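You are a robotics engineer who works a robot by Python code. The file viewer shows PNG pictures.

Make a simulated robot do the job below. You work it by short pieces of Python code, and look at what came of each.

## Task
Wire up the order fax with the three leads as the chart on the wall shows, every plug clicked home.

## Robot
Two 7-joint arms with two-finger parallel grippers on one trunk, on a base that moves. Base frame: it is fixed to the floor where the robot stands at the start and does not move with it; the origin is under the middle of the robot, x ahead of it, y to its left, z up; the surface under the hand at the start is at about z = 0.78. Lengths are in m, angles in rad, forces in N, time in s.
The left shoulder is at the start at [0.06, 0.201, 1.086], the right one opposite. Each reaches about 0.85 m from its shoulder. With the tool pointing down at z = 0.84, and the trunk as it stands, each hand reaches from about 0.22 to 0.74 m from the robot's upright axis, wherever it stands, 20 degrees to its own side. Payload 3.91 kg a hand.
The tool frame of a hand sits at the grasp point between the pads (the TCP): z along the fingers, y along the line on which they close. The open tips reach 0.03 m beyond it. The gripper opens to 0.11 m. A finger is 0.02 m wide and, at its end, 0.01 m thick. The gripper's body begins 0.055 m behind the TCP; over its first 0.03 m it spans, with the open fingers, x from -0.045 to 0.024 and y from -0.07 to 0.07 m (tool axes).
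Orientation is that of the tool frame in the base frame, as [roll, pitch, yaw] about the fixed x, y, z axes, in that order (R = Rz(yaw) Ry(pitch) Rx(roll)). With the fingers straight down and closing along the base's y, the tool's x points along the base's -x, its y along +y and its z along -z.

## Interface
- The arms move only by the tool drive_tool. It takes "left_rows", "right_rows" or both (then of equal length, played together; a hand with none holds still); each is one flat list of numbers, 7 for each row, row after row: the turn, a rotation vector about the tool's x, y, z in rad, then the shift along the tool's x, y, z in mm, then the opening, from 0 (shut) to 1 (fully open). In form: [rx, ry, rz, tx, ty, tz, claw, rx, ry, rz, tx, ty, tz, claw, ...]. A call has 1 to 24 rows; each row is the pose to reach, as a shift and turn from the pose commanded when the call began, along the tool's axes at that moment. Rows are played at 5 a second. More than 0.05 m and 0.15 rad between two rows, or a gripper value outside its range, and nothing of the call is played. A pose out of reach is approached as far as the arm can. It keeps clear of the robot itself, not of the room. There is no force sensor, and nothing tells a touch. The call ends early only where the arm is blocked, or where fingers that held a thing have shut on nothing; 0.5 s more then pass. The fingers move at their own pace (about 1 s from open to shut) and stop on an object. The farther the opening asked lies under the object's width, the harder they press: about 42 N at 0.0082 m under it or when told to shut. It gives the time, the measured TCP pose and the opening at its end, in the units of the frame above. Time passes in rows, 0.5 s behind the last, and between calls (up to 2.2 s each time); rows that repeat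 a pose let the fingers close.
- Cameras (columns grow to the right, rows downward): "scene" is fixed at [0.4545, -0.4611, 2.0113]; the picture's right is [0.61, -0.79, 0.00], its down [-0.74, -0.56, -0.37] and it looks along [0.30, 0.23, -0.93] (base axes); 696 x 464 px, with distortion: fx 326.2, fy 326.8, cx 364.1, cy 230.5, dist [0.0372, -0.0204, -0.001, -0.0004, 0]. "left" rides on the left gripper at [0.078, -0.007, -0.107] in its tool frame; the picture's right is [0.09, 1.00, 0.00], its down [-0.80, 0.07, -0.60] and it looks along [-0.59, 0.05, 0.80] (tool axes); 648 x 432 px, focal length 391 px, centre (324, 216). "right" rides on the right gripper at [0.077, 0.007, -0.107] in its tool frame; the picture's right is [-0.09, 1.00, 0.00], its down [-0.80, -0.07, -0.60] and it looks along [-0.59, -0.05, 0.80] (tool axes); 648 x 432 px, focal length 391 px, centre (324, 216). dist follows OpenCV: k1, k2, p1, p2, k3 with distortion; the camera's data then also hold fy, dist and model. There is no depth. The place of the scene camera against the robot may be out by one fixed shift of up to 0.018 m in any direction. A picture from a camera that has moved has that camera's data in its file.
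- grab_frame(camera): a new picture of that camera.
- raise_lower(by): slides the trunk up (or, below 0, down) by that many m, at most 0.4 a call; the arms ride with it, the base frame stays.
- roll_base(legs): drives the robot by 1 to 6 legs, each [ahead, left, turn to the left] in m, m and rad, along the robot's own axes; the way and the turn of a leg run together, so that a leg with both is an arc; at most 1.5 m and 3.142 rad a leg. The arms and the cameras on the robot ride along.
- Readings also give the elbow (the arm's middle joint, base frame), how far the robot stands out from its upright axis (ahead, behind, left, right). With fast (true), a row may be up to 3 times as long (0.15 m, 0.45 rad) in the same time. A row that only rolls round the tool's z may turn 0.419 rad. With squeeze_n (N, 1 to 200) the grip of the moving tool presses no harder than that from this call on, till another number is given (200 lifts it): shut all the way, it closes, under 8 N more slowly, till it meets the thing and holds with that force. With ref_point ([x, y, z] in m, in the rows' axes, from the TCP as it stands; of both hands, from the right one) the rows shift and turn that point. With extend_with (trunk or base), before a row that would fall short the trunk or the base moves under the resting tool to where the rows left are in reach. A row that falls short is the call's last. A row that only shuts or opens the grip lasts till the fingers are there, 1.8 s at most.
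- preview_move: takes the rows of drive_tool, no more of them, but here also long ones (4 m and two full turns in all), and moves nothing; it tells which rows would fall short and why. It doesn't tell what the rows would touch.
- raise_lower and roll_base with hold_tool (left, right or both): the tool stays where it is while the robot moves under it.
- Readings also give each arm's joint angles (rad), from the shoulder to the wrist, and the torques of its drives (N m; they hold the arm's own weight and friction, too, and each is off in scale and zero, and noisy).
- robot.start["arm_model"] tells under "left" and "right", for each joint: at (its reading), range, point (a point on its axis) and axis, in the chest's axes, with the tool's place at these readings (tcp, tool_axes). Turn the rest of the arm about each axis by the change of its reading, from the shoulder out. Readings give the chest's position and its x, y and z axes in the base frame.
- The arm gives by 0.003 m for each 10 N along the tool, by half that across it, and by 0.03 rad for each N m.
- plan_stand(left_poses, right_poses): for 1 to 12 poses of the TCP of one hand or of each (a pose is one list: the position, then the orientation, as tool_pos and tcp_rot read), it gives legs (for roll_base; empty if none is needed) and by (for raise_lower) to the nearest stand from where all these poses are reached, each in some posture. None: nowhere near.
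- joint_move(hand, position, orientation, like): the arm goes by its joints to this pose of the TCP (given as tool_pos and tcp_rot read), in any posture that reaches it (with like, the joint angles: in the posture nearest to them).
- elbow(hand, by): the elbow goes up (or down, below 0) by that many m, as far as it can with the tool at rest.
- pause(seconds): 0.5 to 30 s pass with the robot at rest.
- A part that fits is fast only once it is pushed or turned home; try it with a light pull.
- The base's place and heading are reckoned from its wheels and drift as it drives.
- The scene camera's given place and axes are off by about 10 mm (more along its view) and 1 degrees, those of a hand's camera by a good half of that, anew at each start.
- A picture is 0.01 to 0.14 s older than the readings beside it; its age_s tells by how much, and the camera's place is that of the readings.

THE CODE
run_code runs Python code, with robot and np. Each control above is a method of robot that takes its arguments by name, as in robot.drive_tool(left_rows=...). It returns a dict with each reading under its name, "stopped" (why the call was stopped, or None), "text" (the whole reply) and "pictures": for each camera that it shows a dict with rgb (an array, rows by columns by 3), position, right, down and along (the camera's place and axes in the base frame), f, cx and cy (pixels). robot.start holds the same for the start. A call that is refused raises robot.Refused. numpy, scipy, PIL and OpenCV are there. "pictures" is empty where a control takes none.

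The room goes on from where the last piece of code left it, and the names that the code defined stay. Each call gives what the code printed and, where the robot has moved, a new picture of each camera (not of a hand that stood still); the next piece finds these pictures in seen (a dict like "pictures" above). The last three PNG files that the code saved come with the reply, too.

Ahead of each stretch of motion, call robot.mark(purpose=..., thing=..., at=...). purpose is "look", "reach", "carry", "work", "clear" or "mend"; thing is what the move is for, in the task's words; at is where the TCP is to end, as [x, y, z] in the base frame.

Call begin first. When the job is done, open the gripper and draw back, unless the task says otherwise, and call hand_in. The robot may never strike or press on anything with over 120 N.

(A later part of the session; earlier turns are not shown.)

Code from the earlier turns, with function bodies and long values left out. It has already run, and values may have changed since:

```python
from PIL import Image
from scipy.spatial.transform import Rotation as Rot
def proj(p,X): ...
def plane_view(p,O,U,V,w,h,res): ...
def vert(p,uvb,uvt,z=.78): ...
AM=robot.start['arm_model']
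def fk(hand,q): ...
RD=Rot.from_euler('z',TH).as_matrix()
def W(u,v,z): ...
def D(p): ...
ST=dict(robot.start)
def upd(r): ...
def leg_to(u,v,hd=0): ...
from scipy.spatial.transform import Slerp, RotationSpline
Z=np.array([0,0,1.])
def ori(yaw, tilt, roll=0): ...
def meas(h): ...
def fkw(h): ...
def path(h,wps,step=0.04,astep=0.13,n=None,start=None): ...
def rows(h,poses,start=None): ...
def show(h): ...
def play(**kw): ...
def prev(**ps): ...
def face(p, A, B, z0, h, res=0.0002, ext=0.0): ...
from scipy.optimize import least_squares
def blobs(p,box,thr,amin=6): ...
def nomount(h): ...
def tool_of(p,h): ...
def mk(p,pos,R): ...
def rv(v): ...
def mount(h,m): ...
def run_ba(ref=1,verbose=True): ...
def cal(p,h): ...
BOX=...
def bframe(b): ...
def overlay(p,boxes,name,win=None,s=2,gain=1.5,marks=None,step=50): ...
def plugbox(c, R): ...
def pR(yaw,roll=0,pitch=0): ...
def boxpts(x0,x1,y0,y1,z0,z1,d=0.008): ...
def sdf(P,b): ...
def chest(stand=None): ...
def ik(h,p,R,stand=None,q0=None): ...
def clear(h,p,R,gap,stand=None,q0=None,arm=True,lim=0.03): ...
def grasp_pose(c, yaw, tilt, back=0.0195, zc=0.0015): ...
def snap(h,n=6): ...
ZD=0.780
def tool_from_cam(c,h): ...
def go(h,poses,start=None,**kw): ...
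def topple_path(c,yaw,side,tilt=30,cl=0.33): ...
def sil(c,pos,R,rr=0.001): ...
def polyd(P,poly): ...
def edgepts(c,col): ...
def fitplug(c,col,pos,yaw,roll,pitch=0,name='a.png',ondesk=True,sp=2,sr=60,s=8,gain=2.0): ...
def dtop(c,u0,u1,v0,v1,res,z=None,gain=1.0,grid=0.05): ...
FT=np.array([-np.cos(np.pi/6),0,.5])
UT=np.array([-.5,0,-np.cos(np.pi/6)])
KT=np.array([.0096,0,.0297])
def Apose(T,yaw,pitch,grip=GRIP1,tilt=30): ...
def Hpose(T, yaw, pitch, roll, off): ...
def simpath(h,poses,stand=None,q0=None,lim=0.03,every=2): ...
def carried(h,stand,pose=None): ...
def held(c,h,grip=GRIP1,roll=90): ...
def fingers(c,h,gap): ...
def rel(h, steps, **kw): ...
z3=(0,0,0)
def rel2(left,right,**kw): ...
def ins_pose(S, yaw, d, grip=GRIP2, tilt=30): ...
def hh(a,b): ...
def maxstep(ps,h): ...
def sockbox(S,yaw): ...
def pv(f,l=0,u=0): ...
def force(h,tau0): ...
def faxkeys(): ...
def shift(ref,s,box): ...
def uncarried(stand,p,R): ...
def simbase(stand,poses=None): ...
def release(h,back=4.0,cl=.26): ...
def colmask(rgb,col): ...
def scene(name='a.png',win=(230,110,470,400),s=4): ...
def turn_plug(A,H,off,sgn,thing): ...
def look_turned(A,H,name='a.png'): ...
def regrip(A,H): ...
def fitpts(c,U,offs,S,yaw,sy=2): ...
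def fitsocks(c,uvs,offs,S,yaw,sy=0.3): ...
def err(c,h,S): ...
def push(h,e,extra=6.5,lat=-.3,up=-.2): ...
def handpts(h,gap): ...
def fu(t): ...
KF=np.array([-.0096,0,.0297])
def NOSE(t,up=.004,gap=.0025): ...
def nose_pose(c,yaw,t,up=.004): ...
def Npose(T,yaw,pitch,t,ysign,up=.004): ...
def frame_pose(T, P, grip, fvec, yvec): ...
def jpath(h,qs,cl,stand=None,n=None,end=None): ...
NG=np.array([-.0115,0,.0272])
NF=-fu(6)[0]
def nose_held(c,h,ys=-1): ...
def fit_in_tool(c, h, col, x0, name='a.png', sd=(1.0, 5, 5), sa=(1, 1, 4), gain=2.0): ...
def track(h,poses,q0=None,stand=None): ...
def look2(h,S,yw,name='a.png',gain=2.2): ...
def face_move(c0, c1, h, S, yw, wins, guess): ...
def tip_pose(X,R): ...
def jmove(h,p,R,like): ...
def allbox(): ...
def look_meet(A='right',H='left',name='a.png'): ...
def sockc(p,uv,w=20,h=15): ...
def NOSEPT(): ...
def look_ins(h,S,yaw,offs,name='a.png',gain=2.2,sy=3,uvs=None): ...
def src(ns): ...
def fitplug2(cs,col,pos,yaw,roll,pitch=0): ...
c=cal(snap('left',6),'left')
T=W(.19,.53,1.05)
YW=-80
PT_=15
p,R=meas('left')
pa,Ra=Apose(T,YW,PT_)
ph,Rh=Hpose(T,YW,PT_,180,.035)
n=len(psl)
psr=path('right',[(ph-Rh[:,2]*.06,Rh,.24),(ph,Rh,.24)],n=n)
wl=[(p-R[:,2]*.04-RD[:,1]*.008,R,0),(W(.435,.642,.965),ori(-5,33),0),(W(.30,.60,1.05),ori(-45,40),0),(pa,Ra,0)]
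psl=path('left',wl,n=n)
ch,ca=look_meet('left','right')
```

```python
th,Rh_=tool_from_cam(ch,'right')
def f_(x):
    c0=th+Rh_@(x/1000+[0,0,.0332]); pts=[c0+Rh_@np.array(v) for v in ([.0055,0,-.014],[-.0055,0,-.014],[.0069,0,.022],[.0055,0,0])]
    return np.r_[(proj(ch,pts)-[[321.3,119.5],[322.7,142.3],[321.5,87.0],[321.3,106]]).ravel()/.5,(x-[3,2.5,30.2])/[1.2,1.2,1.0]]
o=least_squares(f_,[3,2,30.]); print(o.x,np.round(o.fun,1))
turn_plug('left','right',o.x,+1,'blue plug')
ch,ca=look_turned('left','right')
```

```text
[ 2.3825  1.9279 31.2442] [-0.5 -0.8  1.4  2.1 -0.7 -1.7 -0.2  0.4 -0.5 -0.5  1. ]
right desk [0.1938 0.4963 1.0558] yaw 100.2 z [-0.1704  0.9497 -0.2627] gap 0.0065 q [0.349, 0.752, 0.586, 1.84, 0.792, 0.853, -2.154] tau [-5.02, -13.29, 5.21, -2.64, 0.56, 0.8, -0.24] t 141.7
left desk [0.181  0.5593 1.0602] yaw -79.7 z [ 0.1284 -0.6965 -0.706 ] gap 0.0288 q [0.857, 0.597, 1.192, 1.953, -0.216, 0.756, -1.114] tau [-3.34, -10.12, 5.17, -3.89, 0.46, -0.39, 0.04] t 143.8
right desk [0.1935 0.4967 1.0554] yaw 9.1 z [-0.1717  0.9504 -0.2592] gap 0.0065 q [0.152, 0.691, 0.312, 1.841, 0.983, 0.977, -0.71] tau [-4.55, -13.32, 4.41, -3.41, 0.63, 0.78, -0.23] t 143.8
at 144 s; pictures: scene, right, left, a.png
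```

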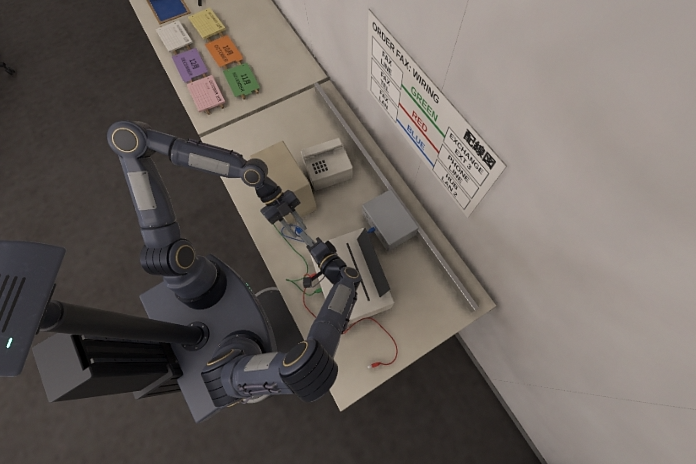

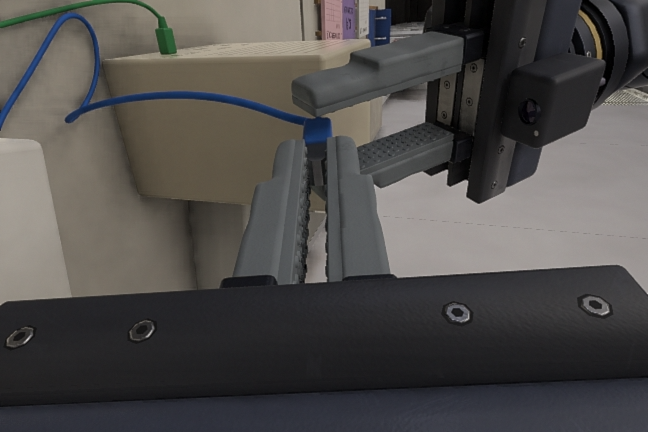

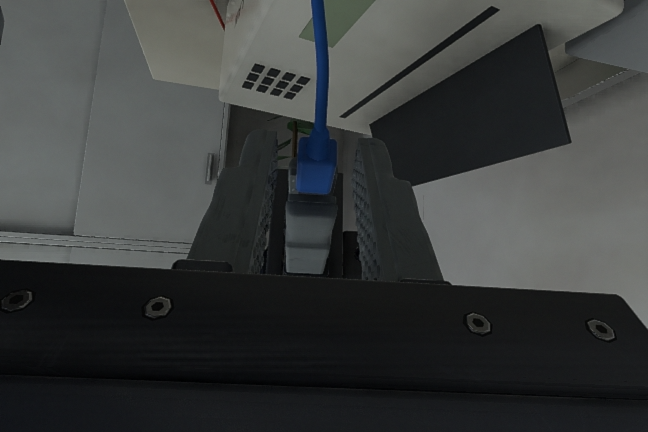

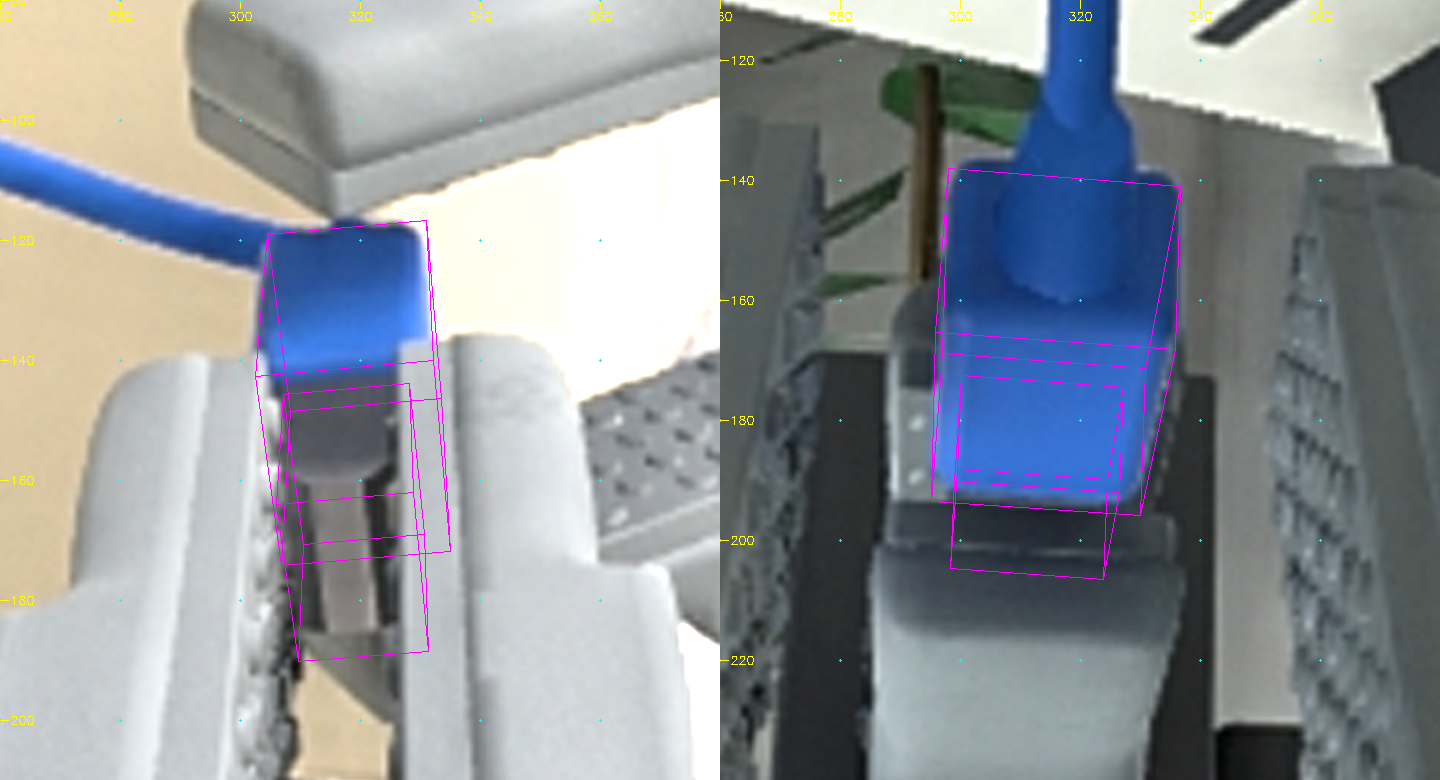

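```python
regrip('left','right')
c=cal(snap('left',8),'left'); xh=fit_in_tool(c,'left','blue',np.array([0,0,-.3]),name='a.png')
sc=cal(snap('scene',10),'scene')
Image.fromarray(dtop(sc,-0.02,0.45,-0.03,0.8,0.0007,0.785,1.6)).save('b.png')
Image.fromarray(dtop(sc,0.1,0.3,-0.02,0.18,0.00025,0.788,1.6,grid=.02)).save('c.png')
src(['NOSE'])
```

```text
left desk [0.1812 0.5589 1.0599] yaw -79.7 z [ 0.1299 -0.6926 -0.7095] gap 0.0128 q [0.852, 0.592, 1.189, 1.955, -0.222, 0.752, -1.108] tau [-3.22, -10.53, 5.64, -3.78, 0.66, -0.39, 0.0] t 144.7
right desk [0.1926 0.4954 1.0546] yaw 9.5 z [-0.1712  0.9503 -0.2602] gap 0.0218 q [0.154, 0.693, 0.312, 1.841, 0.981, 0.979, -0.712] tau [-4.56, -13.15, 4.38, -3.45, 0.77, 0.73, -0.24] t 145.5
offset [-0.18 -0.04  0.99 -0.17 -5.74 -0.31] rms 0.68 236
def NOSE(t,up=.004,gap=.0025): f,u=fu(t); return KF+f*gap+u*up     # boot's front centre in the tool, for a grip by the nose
at 146 s; pictures: scene, right, left, a.png, b.png, c.png
```

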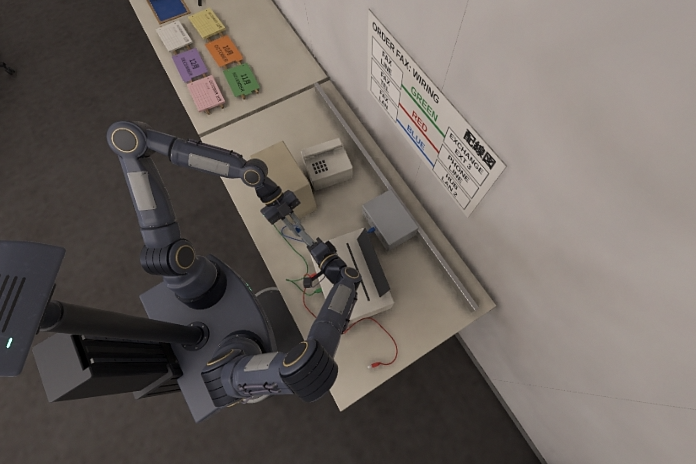

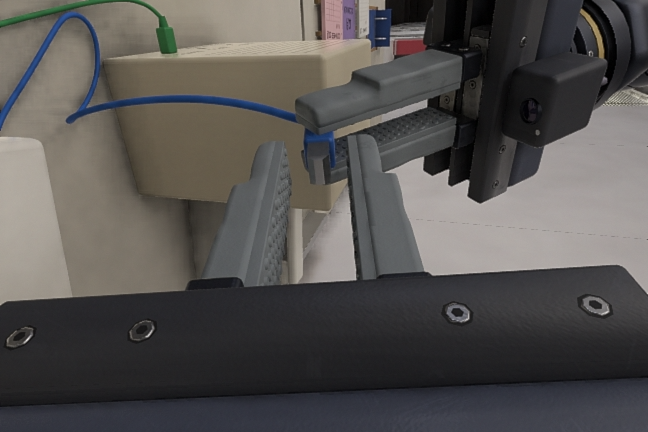

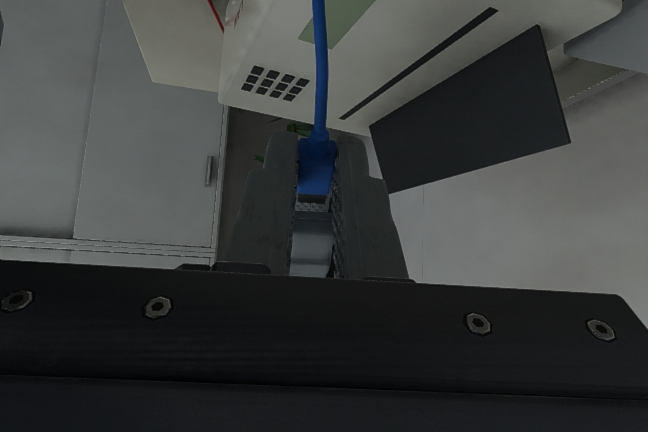

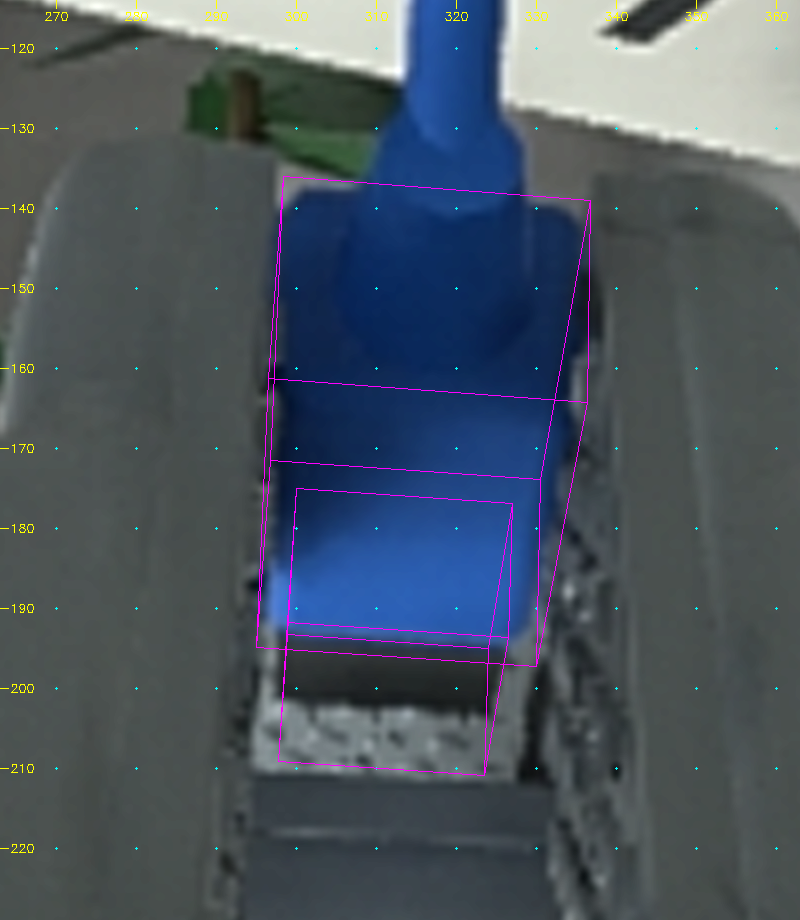

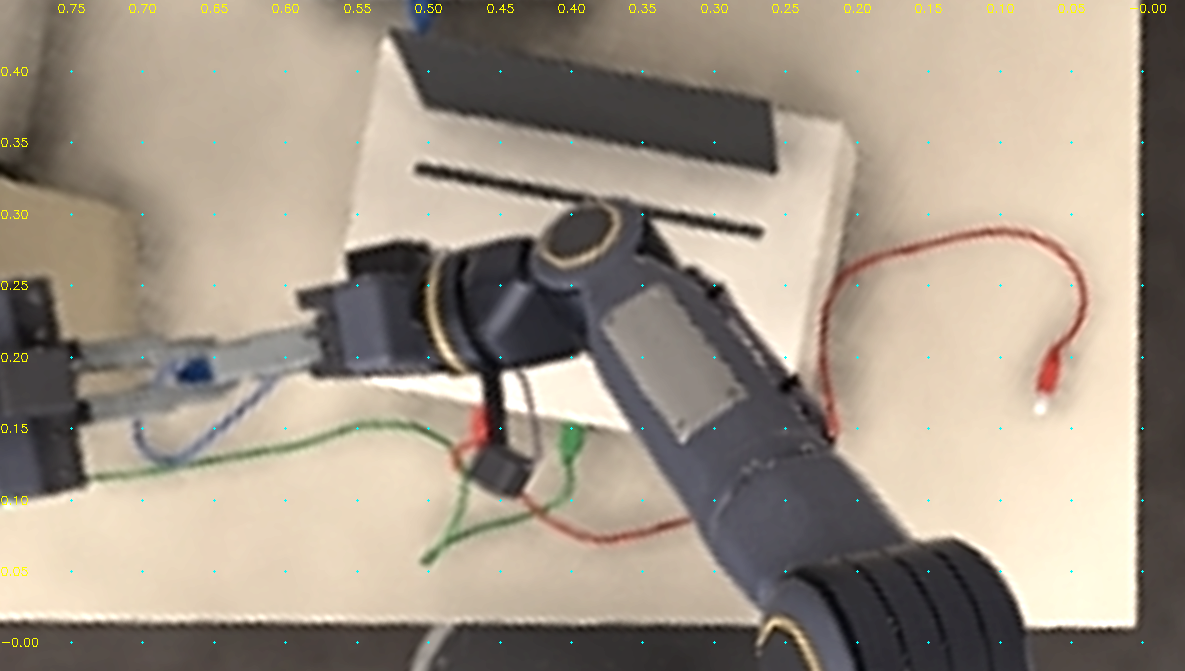

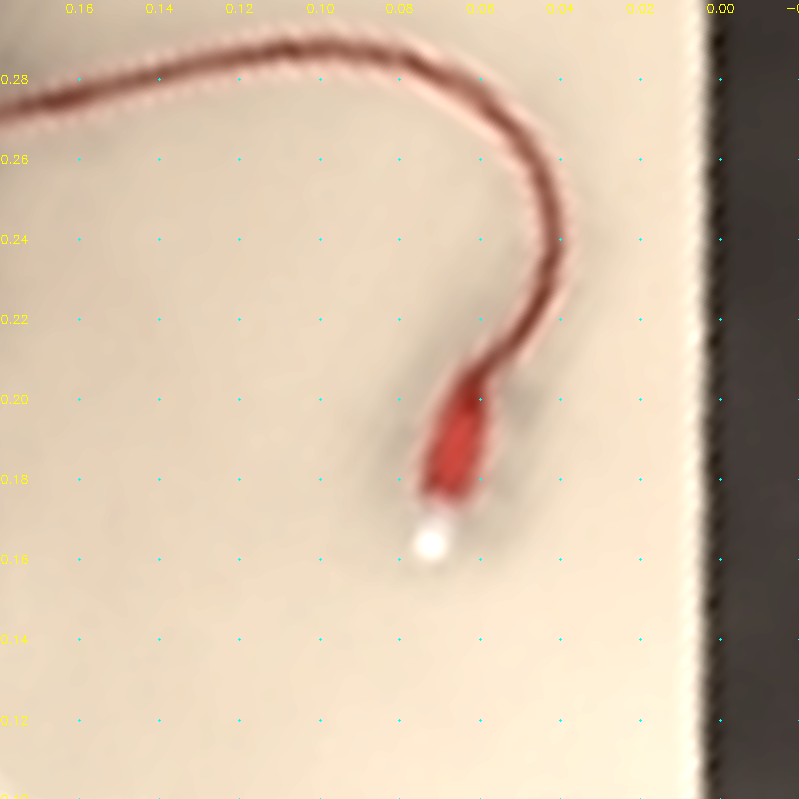

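```python
GRIP2=KT+FT*0.020+UT*0.0091
ch,ca=look_turned('left','right')
print('NF',NF,'NG',NG,'KF',KF); tN=np.degrees(np.arctan2(-NF[2],NF[0])); print(tN,NOSE(tN))
SL=W(.147,.329,.8207); R2=W(.175,.069,ZD+.0069)
for st in ((-.33,.445,.06),(-.36,.443,.06),(-.36,.40,.0),(-.39,.44,.06)):
    print(st)
    q=simpath('left',[(*carried('left',st),0),(W(.075,.42,.97),ori(-60,48),0),(W(.075,.36,.915),ori(-48,49),0),(*ins_pose(SL,-10.9,.02),0),(*ins_pose(SL,-10.9,-.012),0)],st,every=1)
    print('  R',clear('right',*nose_pose(R2,167,tN),.025,st,[.3,.7,.3,1.8,.5,.3,-.3]))
```

```text
NF [ 0.9945 -0.     -0.1045] NG [-0.0115  0.      0.0272] KF [-0.0096  0.      0.0297]
6.000000000000001 [-0.0125  0.      0.026 ]
(-0.33, 0.445, 0.06)
0 [0.084 0.556 1.061] {} [ 0.86  0.59  1.19  1.95 -0.22  0.75 -1.11] 0.0
1 [0.075 0.42  0.97 ] {} [ 0.02  0.68  0.49  2.19  0.16 -0.14 -1.03] 0.0
2 [0.075 0.36  0.915] {} [-0.24  0.95  0.4   2.15  0.37 -0.57 -0.98] 0.0
3 [0.087 0.341 0.841] {} [-0.43  1.23  0.46  1.81  1.29 -0.88 -1.17] 0.0
4 [0.118 0.334 0.841] {'finger-fax': 0.006} [-0.41  1.25  0.46  1.71  1.34 -0.85 -1.29] 0.0
  R ({'finger-desk': 0.0005}, array([ 0.18,  0.83, -0.44,  1.66,  0.07,  0.44, -0.23]), 0.0)
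(-0.36, 0.443, 0.06)
0 [0.054 0.554 1.061] {} [ 0.86  0.59  1.19  1.95 -0.22  0.75 -1.11] 0.0
1 [0.075 0.42  0.97 ] {} [ 0.03  0.71  0.47  2.09  0.06 -0.06 -0.97] 0.0
2 [0.075 0.36  0.915] {} [-0.25  0.95  0.34  2.06  0.31 -0.46 -0.94] 0.0
3 [0.087 0.341 0.841] {} [-0.45  1.21  0.39  1.73  1.35 -0.79 -1.26] 0.0
4 [0.118 0.334 0.841] {'finger-fax': 0.006} [-0.42  1.24  0.39  1.62  1.41 -0.77 -1.39] 0.0
  R ({'finger-desk': 0.0005}, array([ 0.18,  0.88, -0.43,  1.55,  0.05,  0.51, -0.19]), 0.0)
(-0.36, 0.4, 0.0)
0 [0.06  0.486 1.061] {} [ 0.86  0.59  1.19  1.95 -0.22  0.75 -1.11] 0.0
1 [0.075 0.42  0.97 ] {} [ 0.32  0.64  0.59  2.17 -0.04 -0.02 -0.97] 0.0
2 [0.075 0.36  0.915] {} [-0.02  0.87  0.41  2.18  0.23 -0.48 -0.99] 0.0
3 [0.087 0.341 0.841] {} [-0.29  1.13  0.39  1.89  1.23 -0.79 -1.17] 0.0
4 [0.118 0.334 0.841] {'finger-fax': 0.006} [-0.28  1.15  0.38  1.78  1.29 -0.76 -1.3 ] 0.0
  R ({'finger-desk': 0.0005}, array([ 0.  ,  0.94, -0.46,  1.56,  0.07,  0.5 , -0.09]), 0.0)
(-0.39, 0.44, 0.06)
0 [0.024 0.551 1.061] {} [ 0.86  0.59  1.19  1.95 -0.22  0.75 -1.11] 0.0
1 [0.075 0.42  0.97 ] {} [ 0.04  0.75  0.47  1.99 -0.03  0.01 -0.9 ] 0.0
2 [0.075 0.36  0.915] {} [-0.26  0.95  0.28  1.97  0.23 -0.37 -0.88] 0.0
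3 [0.087 0.341 0.841] {} [-0.58  1.18  0.15  1.65  1.52 -0.58 -1.34] 0.0
4 [0.118 0.334 0.841] {'finger-fax': 0.006} [-0.54  1.22  0.18  1.53  1.61 -0.59 -1.49] 0.0
  R ({'finger-desk': 0.0005}, array([ 0.18,  0.94, -0.41,  1.42,  0.04,  0.58, -0.15]), 0.0)
at 146 s; pictures: a.png
```

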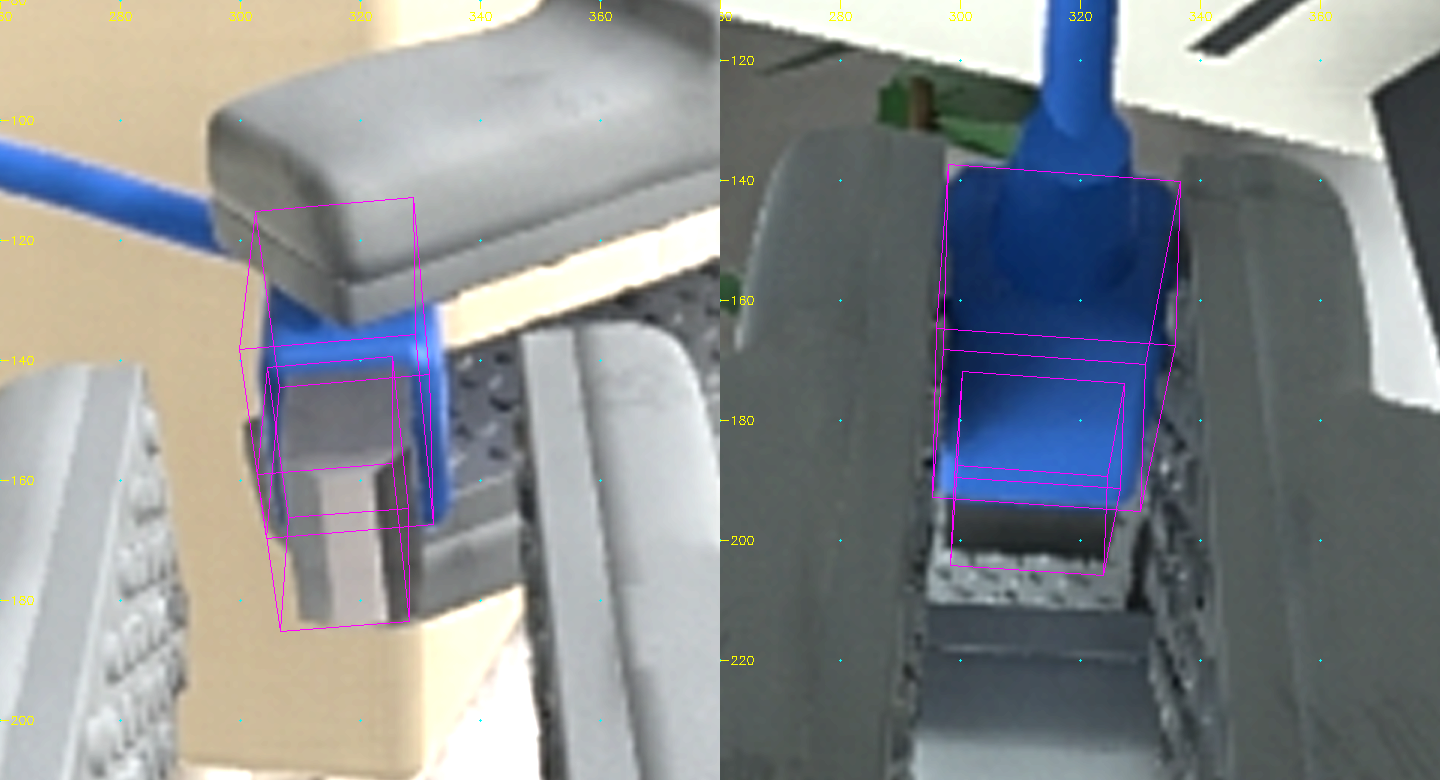

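```python
print(np.round(AM['left']['range'],2).tolist()); print(np.round(AM['right']['range'],2).tolist()); print(ST['chest position'],D(chest()[0]))
for st in ((-.36,.443,.06),(-.39,.44,.06)):
    print(clear('left',*ins_pose(SL,-10.9,.02),0.013,st,[-.5,1.2,.2,1.7,-1.6,.6,1.7]))
    print(clear('left',*ins_pose(SL,-10.9,-.012),0.013,st,[-.5,1.2,.2,1.7,-1.6,.6,1.7]))
```

```text
[[-2.25, 2.25], [-1.47, 2.06], [-2.57, 2.57], [0.03, 2.65], [-2.86, 2.86], [-2.01, 2.01], [-3.0, 3.0]]
[[-2.25, 2.25], [-1.47, 2.06], [-2.57, 2.57], [0.03, 2.65], [-2.86, 2.86], [-2.01, 2.01], [-3.0, 3.0]]
[0.206, 0.0091, 1.0846] [-0.2332  0.4493  1.0846]
({}, array([-0.58,  1.18,  0.22,  1.73, -1.71,  0.65,  1.92]), 0.0)
({'finger-fax': 0.006}, array([-0.56,  1.21,  0.21,  1.62, -1.62,  0.63,  1.78]), 0.0)
({}, array([-0.55,  1.19,  0.2 ,  1.65, -1.65,  0.62,  1.8 ]), 0.0)
({'finger-fax': 0.006}, array([-0.51,  1.23,  0.22,  1.53, -1.56,  0.62,  1.65]), 0.0)
at 146 s; pictures: none, as the robot has not moved
```

```python
standF=(-.36,.443,.06)
sl=carried('left',standF); sr=carried('right',standF)
pi_,Ri=ins_pose(SL,-10.9,.022)
def plans(sl,sr):
    wl=[(sl[0]+RD[:,1]*.004,sl[1],0),(W(.08,.45,.98),ori(-42,24),0),(W(.08,.36,.885),ori(-16,27),0),(pi_,Ri,0)]
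    pn,Rn=nose_pose(R2,167,6)
    wr=[(sr[0]-sr[1][:,2]*.05,sr[1],.2),(W(.11,.26,1.04),Slerp([0,1],Rot.from_matrix([sr[1],Rn]))(.42).as_matrix(),.24),(pn+Z*.075,Rn,.26)]
    psr=path('right',wr,start=sr); n=len(psr)
    psl=[(*sl,0)]*3+path('left',wl,start=sl,n=n-3)
    return psl,psr
psl,psr=plans(sl,sr); print(len(psl))
simpath('left',psl,standF,every=2); simpath('right',psr,standF,every=2); print([float(round(hh(a,b),3)) for a,b in zip(psl,psr)])
print([round(Rot.from_matrix(a[1].T@b[1]).magnitude(),3) for a,b in zip(psl,psl[1:])]); simbase(standF)
```

```text
14
1 [0.054 0.554 1.061] {} [ 0.86  0.59  1.19  1.95 -0.22  0.75 -1.11] 0.0
3 [0.057 0.544 1.051] {} [ 0.77  0.56  1.11  1.98 -0.25  0.67 -0.99] 0.0
5 [0.065 0.51  1.025] {} [ 0.4   0.5   0.8   2.02 -0.4   0.5  -0.58] 0.0
7 [0.075 0.471 0.996] {} [-0.11  0.54  0.39  1.99 -0.64  0.44  0.01] 0.0
9 [0.08  0.423 0.951] {} [-0.57  0.71  0.    1.93 -0.8   0.35  0.59] 0.0
11 [0.08  0.373 0.898] {} [-0.96  0.98 -0.34  1.85 -0.73  0.19  1.02] 0.0
13 [0.085 0.341 0.841] {} [-1.16  1.26 -0.51  1.74 -0.59  0.08  1.26] 0.0
1 [0.076 0.433 1.066] {} [ 0.23  0.61  0.26  1.81  0.89  1.11 -0.66] 0.0
3 [0.089 0.368 1.057] {} [ 0.25  0.51  0.15  1.78  0.72  1.14 -0.54] 0.0
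5 [0.103 0.294 1.045] {} [ 0.25  0.44  0.04  1.72  0.53  1.16 -0.43] 0.0
7 [0.119 0.226 1.013] {} [ 0.24  0.45 -0.07  1.66  0.34  1.08 -0.37] 0.0
9 [0.134 0.169 0.966] {} [ 0.21  0.51 -0.18  1.64  0.18  0.94 -0.3 ] 0.0
11 [0.148 0.118 0.924] {} [ 0.17  0.6  -0.3   1.61  0.05  0.79 -0.21] 0.0
13 [0.16  0.072 0.886] {} [ 0.12  0.71 -0.42  1.57 -0.05  0.66 -0.11] 0.0
[0.038, 0.066, 0.094, 0.117, 0.137, 0.157, 0.176, 0.188, 0.197, 0.187, 0.177, 0.17, 0.165, 0.162]
[0.0, 0.0, 0.094, 0.113, 0.122, 0.133, 0.14, 0.143, 0.14, 0.133, 0.122, 0.094, 0.071]
0.33 left [0.139 0.557 1.061] {}
0.33 right [0.151 0.494 1.055] {}
0.66 left [0.097 0.556 1.061] {}
0.66 right [0.109 0.492 1.055] {}
1 left [0.054 0.554 1.061] {}
1 right [0.066 0.49  1.055] {}
at 146 s; pictures: none, as the robot has not moved
```

```python
for st in (standF,(-.36,.50,.06),(-.36,.443,.25)):
  s_=carried('left',st)
  for m1,m2 in (((-30,30),(-8,30)),((-20,40),(-5,35)),((-30,45),(-11,42)),((-15,50),(-11,42)),((-45,45),(-20,42))):
    wl=[(W(.08,.46,.99),ori(*m1),0),(W(.08,.36,.89),ori(*m2),0),(pi_,Ri,0)]
    ps=path('left',wl,start=s_); Q=track('left',ps,None,st); print(st,m1,m2,len(ps),np.round(Q[-1],2),'min|j6|',np.abs(Q[:,5]).min().round(2),'max dq',np.abs(np.diff(Q,axis=0)).max().round(2))
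```

```text
(-0.36, 0.443, 0.06) (-30, 30) (-8, 30) 14 [-1.17  1.26 -0.53  1.74 -0.42  0.08  1.1 ] min|j6| 0.08 max dq 0.28
(-0.36, 0.443, 0.06) (-20, 40) (-5, 35) 15 [-1.22  1.29 -0.59  1.74  0.44  0.08  0.28] min|j6| 0.0 max dq 0.4
(-0.36, 0.443, 0.06) (-30, 45) (-11, 42) 14 [-0.93  1.18 -0.23  1.74  1.7  -0.3  -1.21] min|j6| 0.06 max dq 0.74
(-0.36, 0.443, 0.06) (-15, 50) (-11, 42) 16 [-0.77  1.16 -0.02  1.74  1.55 -0.47 -1.18] min|j6| 0.06 max dq 0.34
(-0.36, 0.443, 0.06) (-45, 45) (-20, 42) 12 [-1.28  1.33 -0.67  1.74  1.05  0.13 -0.27] min|j6| 0.03 max dq 0.35
(-0.36, 0.5, 0.06) (-30, 30) (-8, 30) 14 [-1.19  1.32 -0.47  1.57 -0.4   0.22  1.13] min|j6| 0.22 max dq 0.31
(-0.36, 0.5, 0.06) (-20, 40) (-5, 35) 15 [-1.31  1.39 -0.64  1.57  0.41  0.22  0.45] min|j6| 0.01 max dq 0.43
(-0.36, 0.5, 0.06) (-30, 45) (-11, 42) 14 [-1.4   1.47 -0.78  1.57  0.89  0.3   0.07] min|j6| 0.03 max dq 0.38
(-0.36, 0.5, 0.06) (-15, 50) (-11, 42) 16 [-0.87  1.24 -0.02  1.57  1.81 -0.5  -1.36] min|j6| 0.02 max dq 0.37
(-0.36, 0.5, 0.06) (-45, 45) (-20, 42) 12 [-1.4   1.46 -0.77  1.57  0.87  0.29  0.08] min|j6| 0.05 max dq 0.39
(-0.36, 0.443, 0.25) (-30, 30) (-8, 30) 12 [-1.22  1.3  -0.42  1.61 -0.4   0.15  0.99] min|j6| 0.15 max dq 0.33
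(-0.36, 0.443, 0.25) (-20, 40) (-5, 35) 14 [-1.3   1.34 -0.53  1.61  0.31  0.14  0.35] min|j6| 0.01 max dq 0.4
(-0.36, 0.443, 0.25) (-30, 45) (-11, 42) 12 [-0.96  1.24 -0.07  1.61  1.8  -0.38 -1.44] min|j6| 0.07 max dq 0.98
(-0.36, 0.443, 0.25) (-15, 50) (-11, 42) 15 [-0.93  1.24 -0.04  1.61  1.76 -0.4  -1.42] min|j6| 0.02 max dq 0.41
(-0.36, 0.443, 0.25) (-45, 45) (-20, 42) 12 [-1.35  1.38 -0.6   1.61  0.72  0.18 -0.  ] min|j6| 0.02 max dq 0.31
at 146 s; pictures: none, as the robot has not moved
```

```python
q0=np.array(ST['left_joint angles'])
for seed in ([-.5,1.2,.2,1.7,-1.6,.6,1.7],[-.75,1.15,0,1.75,-1.5,.45,1.85]):
    pi_,Ri=ins_pose(SL,-10.9,.025); q1,e=ik('left',pi_,Ri,standF,seed); print(np.round(q1,2))
    c0,Cc=chest(standF)
    for a in np.linspace(0,1,11):
        q=q0+(q1-q0)*a; p_,R_,_,_=fk('left',q); p_=c0+Cc@p_; R_=Cc@R_
        print(round(a,1),np.round(D(p_+R_@(GRIP2+FT*.014)),3),np.round(RD.T@R_[:,2],2),np.round(RD.T@R_@FT,2),clear('left',p_,R_,.013,standF,q,lim=.04)[0], round(float(sdf((p_+R_@(GRIP2+FT*.014))[None],BOX['fax'])[0]),3))
```

```text
[-0.58  1.17  0.22  1.75 -1.72  0.66  1.94]
0.0 [0.062 0.509 1.051] [ 0.13 -0.69 -0.71] [ 0.17 -0.95  0.26] {} 0.192
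0.1 [0.072 0.495 1.021] [ 0.1  -0.64 -0.76] [ 0.31 -0.94  0.17] {} 0.16
0.2 [0.081 0.48  0.989] [ 0.08 -0.57 -0.82] [ 0.43 -0.9   0.06] {} 0.129
0.3 [0.089 0.465 0.957] [ 0.07 -0.49 -0.87] [ 0.54 -0.84 -0.05] {} 0.101
0.4 [0.096 0.449 0.926] [ 0.08 -0.41 -0.91] [ 0.64 -0.75 -0.15] {} 0.078
0.5 [0.102 0.433 0.898] [ 0.11 -0.32 -0.94] [ 0.73 -0.65 -0.22] {} 0.065
0.6 [0.107 0.417 0.873] [ 0.16 -0.24 -0.96] [ 0.8  -0.54 -0.25] {} 0.056
0.7 [0.113 0.399 0.853] [ 0.22 -0.17 -0.96] [ 0.87 -0.43 -0.24] {} 0.048
0.8 [0.117 0.38  0.837] [ 0.31 -0.12 -0.94] [ 0.93 -0.33 -0.19] {} 0.04
0.9 [0.12  0.359 0.826] [ 0.4  -0.09 -0.91] [ 0.96 -0.25 -0.1 ] {'finger-desk': 0.04} 0.032
1.0 [0.122 0.334 0.82 ] [ 0.49 -0.09 -0.87] [ 0.98 -0.19 -0.  ] {'finger-desk': 0.0302} 0.026
[-0.78  1.15 -0.03  1.75 -1.6   0.46  1.98]
0.0 [0.062 0.509 1.051] [ 0.13 -0.69 -0.71] [ 0.17 -0.95  0.26] {} 0.192
0.1 [0.075 0.493 1.019] [ 0.11 -0.64 -0.76] [ 0.32 -0.93  0.17] {} 0.157
0.2 [0.085 0.475 0.984] [ 0.09 -0.57 -0.81] [ 0.45 -0.89  0.06] {} 0.123
0.3 [0.093 0.456 0.95 ] [ 0.08 -0.5  -0.86] [ 0.57 -0.82 -0.05] {} 0.093
0.4 [0.098 0.439 0.917] [ 0.09 -0.42 -0.9 ] [ 0.66 -0.73 -0.15] {} 0.072
0.5 [0.102 0.422 0.888] [ 0.12 -0.34 -0.93] [ 0.75 -0.63 -0.21] {} 0.062
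0.6 [0.106 0.406 0.862] [ 0.16 -0.26 -0.95] [ 0.82 -0.52 -0.24] {} 0.056
0.7 [0.109 0.39  0.842] [ 0.23 -0.19 -0.96] [ 0.88 -0.41 -0.23] {} 0.049
0.8 [0.114 0.373 0.828] [ 0.31 -0.13 -0.94] [ 0.93 -0.32 -0.18] {} 0.042
0.9 [0.118 0.355 0.82 ] [ 0.4  -0.1  -0.91] [ 0.96 -0.24 -0.1 ] {'finger-desk': 0.0343} 0.034
1.0 [0.122 0.334 0.82 ] [ 0.49 -0.09 -0.87] [ 0.98 -0.19 -0.  ] {'finger-desk': 0.0302} 0.026
at 146 s; pictures: none, as the robot has not moved
```

```python
pi_,Ri=ins_pose(SL,-10.9,.028); pi_=pi_+Z*.022; q1,e=ik('left',pi_,Ri,standF,[-.55,1.12,.2,1.75,-1.65,.6,1.9]); print(np.round(q1,2))
robot.mark(purpose='carry',thing='blue plug to FAX LAN',at=pi_.tolist())
r=upd(robot.roll_base(legs=[leg_to(*standF)])); print(r['stopped'],D(chest()[0])); show('left'); show('right')
_,psr=plans(meas('left'),meas('right'))
robot.mark(purpose='reach',thing='red lead, free plug',at=psr[-1][0].tolist())
go('right',psr)
robot.mark(purpose='carry',thing='blue plug to FAX LAN',at=pi_.tolist())
jmove('left',pi_,Ri,q1)
cL=cal(snap('left',8),'left'); overlay(cL,sockbox(SL,-10.9)+[bframe(BOX['fax'])],'a.png',None,2,1.6)
cR=cal(snap('right',8),'right'); R2,aR2=fitplug(cR,'red',R2,167,90,name='b.png')
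```

```text
[-0.61  1.11  0.21  1.77 -1.64  0.65  1.89]
None [-0.3569  0.4443  1.0857]
left desk [0.0578 0.5556 1.0596] yaw -79.8 z [ 0.1242 -0.6944 -0.7088] gap 0.0128 q [0.846, 0.597, 1.185, 1.946, -0.222, 0.763, -1.108] tau [-3.3, -10.41, 5.51, -3.84, 0.57, -0.34, -0.02] t 146.9
right desk [0.0698 0.4931 1.054 ] yaw 9.2 z [-0.1767  0.9493 -0.2602] gap 0.0218 q [0.152, 0.695, 0.312, 1.838, 0.981, 0.981, -0.712] tau [-5.0, -13.81, 4.25, -3.5, 0.61, 0.93, -0.19] t 146.9
right desk [0.1606 0.0708 0.8865] yaw -13.0 z [ 0.1066 -0.022  -0.9941] gap 0.0277 q [0.148, 0.693, -0.393, 1.58, -0.079, 0.648, -0.099] tau [-4.96, -15.38, 1.13, -4.49, 0.06, -0.14, -0.25] t 150.4
Traceback (most recent call last):
  File "code110", line 8, in <module>
    jmove('left',pi_,Ri,q1)
    ~~~~~^^^^^^^^^^^^^^^^^^
  File "code73", line 5, in jmove
    r=upd(robot.joint_move(hand=h,position=p.tolist(),orientation=Rot.from_matrix(R).as_euler('xyz').tolist(),like=[float(a) for a in like])); show(h); return r
          ~~~~~~~~~~~~~~~~^^^^^^^^^^^^^^^^^^^^^^^^^^^^^^^^^^^^^^^^^^^^^^^^^^^^^^^^^^^^^^^^^^^^^^^^^^^^^^^^^^^^^^^^^^^^^^^^^^^^^^^^^^^^^^^^^^
Refused: it found no way there; nothing moved
at 150 s; pictures: scene, right, left
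```

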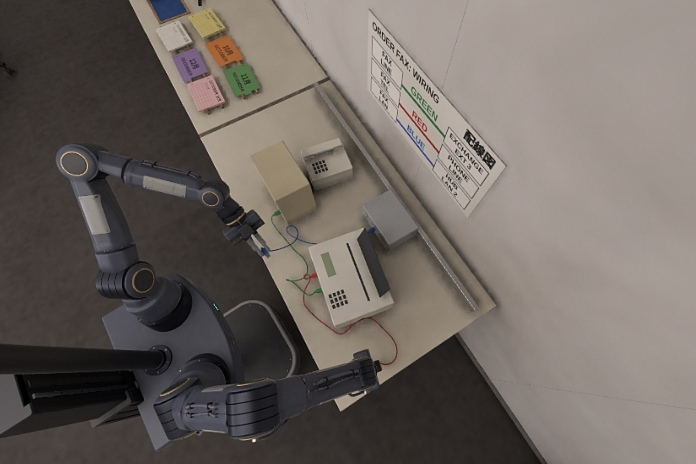

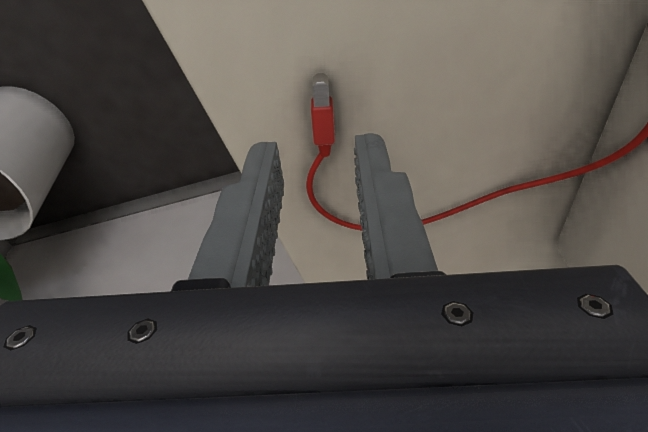

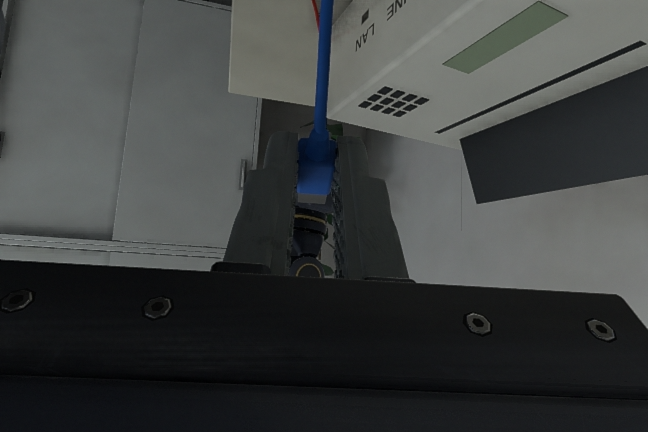

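```python
cR=cal(snap('right',8),'right'); R2,aR2=fitplug(cR,'red',R2,167,90,name='b.png')
q0=np.array(ST['left_joint angles']); pi_,Ri=ins_pose(SL,-10.9,.022)
for pm,Rm in ((W(.07,.38,.95),ori(-14,28)),(W(.07,.40,.97),ori(-18,26))):
    q1,e=ik('left',pm,Rm,None,[-.4,.9,.35,1.85,-1.55,.65,1.6]); print(np.round(q1,2))
    ps=path('left',[(W(.078,.35,.88),Ri,0),(pi_,Ri,0)],start=(pm,Rm)); print(np.round(track('left',ps,q1)[-1],2))
    c0,Cc=chest()
    for a in np.linspace(0,1,6):
        q=q0+(q1-q0)*a; p_,R_,_,_=fk('left',q); p_=c0+Cc@p_; R_=Cc@R_
        print('  ',round(a,1),np.round(D(p_+R_@(GRIP2+FT*.014)),3),np.round(RD.T@R_[:,2],2),clear('left',p_,R_,.013,None,q,lim=.08)[0])
q1,e=ik('left',pi_+Z*.02,Ri,None,[-.5,1.2,.2,1.7,-1.6,.6,1.7]); ps=jpath('left',[q0,q1],0); print(len(ps),np.round(track('left',ps)[-1],2))
```

```text
plug u,v,z,yaw,roll,pitch [175.2  68.3 787.1 165.6  88.    0.5] rms 0.34 168
[-0.45  0.85  0.41  1.89 -1.42  0.74  1.55]
[-0.53  1.19  0.29  1.74 -1.75  0.71  1.92]
   0.0 [0.063 0.511 1.051] [ 0.13 -0.69 -0.71] {}
   0.2 [0.069 0.483 1.007] [ 0.08 -0.57 -0.82] {}
   0.4 [0.077 0.459 0.967] [ 0.09 -0.42 -0.9 ] {}
   0.6 [0.087 0.435 0.939] [ 0.16 -0.28 -0.95] {}
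   0.8 [0.099 0.407 0.925] [ 0.29 -0.16 -0.94] {'finger-fax': 0.0792}
   1.0 [0.109 0.37  0.927] [ 0.46 -0.11 -0.88] {'finger-fax': 0.0681}
[-0.35  0.78  0.48  1.91 -1.31  0.75  1.34]
[-0.52  1.19  0.31  1.74 -1.75  0.73  1.92]
   0.0 [0.063 0.511 1.051] [ 0.13 -0.69 -0.71] {}
   0.2 [0.068 0.486 1.012] [ 0.08 -0.57 -0.81] {}
   0.4 [0.075 0.464 0.978] [ 0.09 -0.44 -0.89] {}
   0.6 [0.085 0.443 0.954] [ 0.15 -0.31 -0.94] {}
   0.8 [0.097 0.419 0.943] [ 0.27 -0.2  -0.94] {}
   1.0 [0.107 0.388 0.946] [ 0.42 -0.14 -0.9 ] {}
13 [-1.17  1.2  -0.51  1.75 -0.52  0.12  1.17]
at 150 s; pictures: b.png
```

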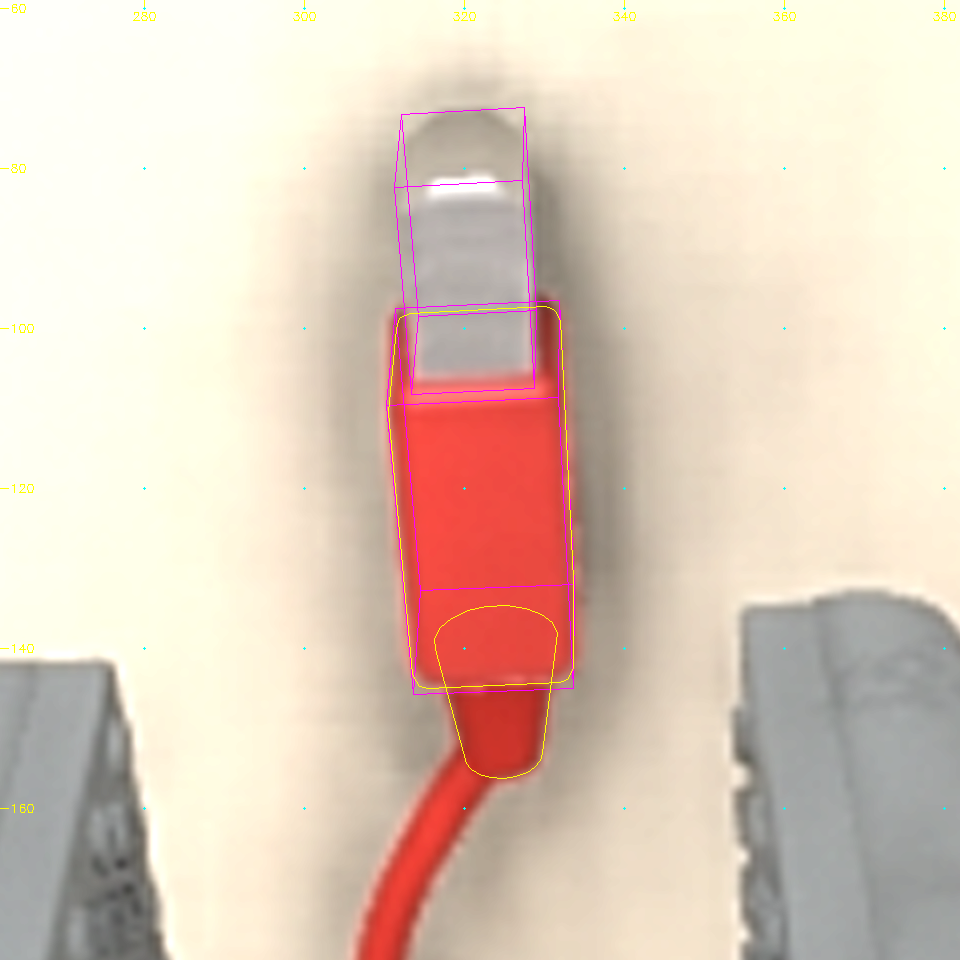

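```python
pm,Rm=W(.07,.40,.97),ori(-18,26); q1,e=ik('left',pm,Rm,None,[-.4,.9,.35,1.85,-1.55,.65,1.6])
robot.mark(purpose='carry',thing='blue plug to FAX LAN',at=pi_.tolist())
jmove('left',pm,Rm,q1)
pn,Rn=nose_pose(R2,165.6,6)
psl=path('left',[(W(.076,.352,.885),Ri,0),(pi_,Ri,0)],step=.025); psr=path('right',[(pn+Z*.008,Rn,.22)],n=len(psl))
print(np.round(track('left',psl)[-1],2))
play(left=psl,right=psr)
cL=cal(snap('left',8),'left'); overlay(cL,sockbox(SL,-10.9)+[bframe(BOX['fax'])],'a.png',None,2,1.6)
cR=cal(snap('right',8),'right'); R2b,aR2b=fitplug(cR,'red',R2,165.6,90,name='b.png')
```

```text
left desk [0.0704 0.4008 0.9698] yaw -17.9 z [ 0.4168 -0.1335 -0.8991] gap 0.0128 q [-0.377, 0.764, 0.445, 1.916, -1.295, 0.723, 1.333] tau [-3.77, -11.95, 3.42, -4.16, -0.43, -0.26, 0.08] t 154.4
[-0.55  1.18  0.26  1.74 -1.73  0.69  1.92]
left desk [0.0858 0.3408 0.8406] yaw -10.9 z [ 0.4896 -0.0946 -0.8668] gap 0.0128 q [-0.56, 1.178, 0.251, 1.749, -1.733, 0.684, 1.936] tau [-4.44, -14.64, 3.26, -3.05, -0.35, 0.16, 0.04] t 157.0
right desk [0.1591 0.0732 0.8204] yaw -14.5 z [ 0.0984 -0.0261 -0.9948] gap 0.0247 q [0.199, 0.838, -0.377, 1.569, -0.056, 0.515, -0.08] tau [-5.72, -16.58, 0.54, -3.75, -0.03, -0.13, -0.19] t 157.0
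plug u,v,z,yaw,roll,pitch [175.3  67.  786.9 165.5  90.2   1.7] rms 0.35 196
at 157 s; pictures: scene, right, left, a.png, b.png
```

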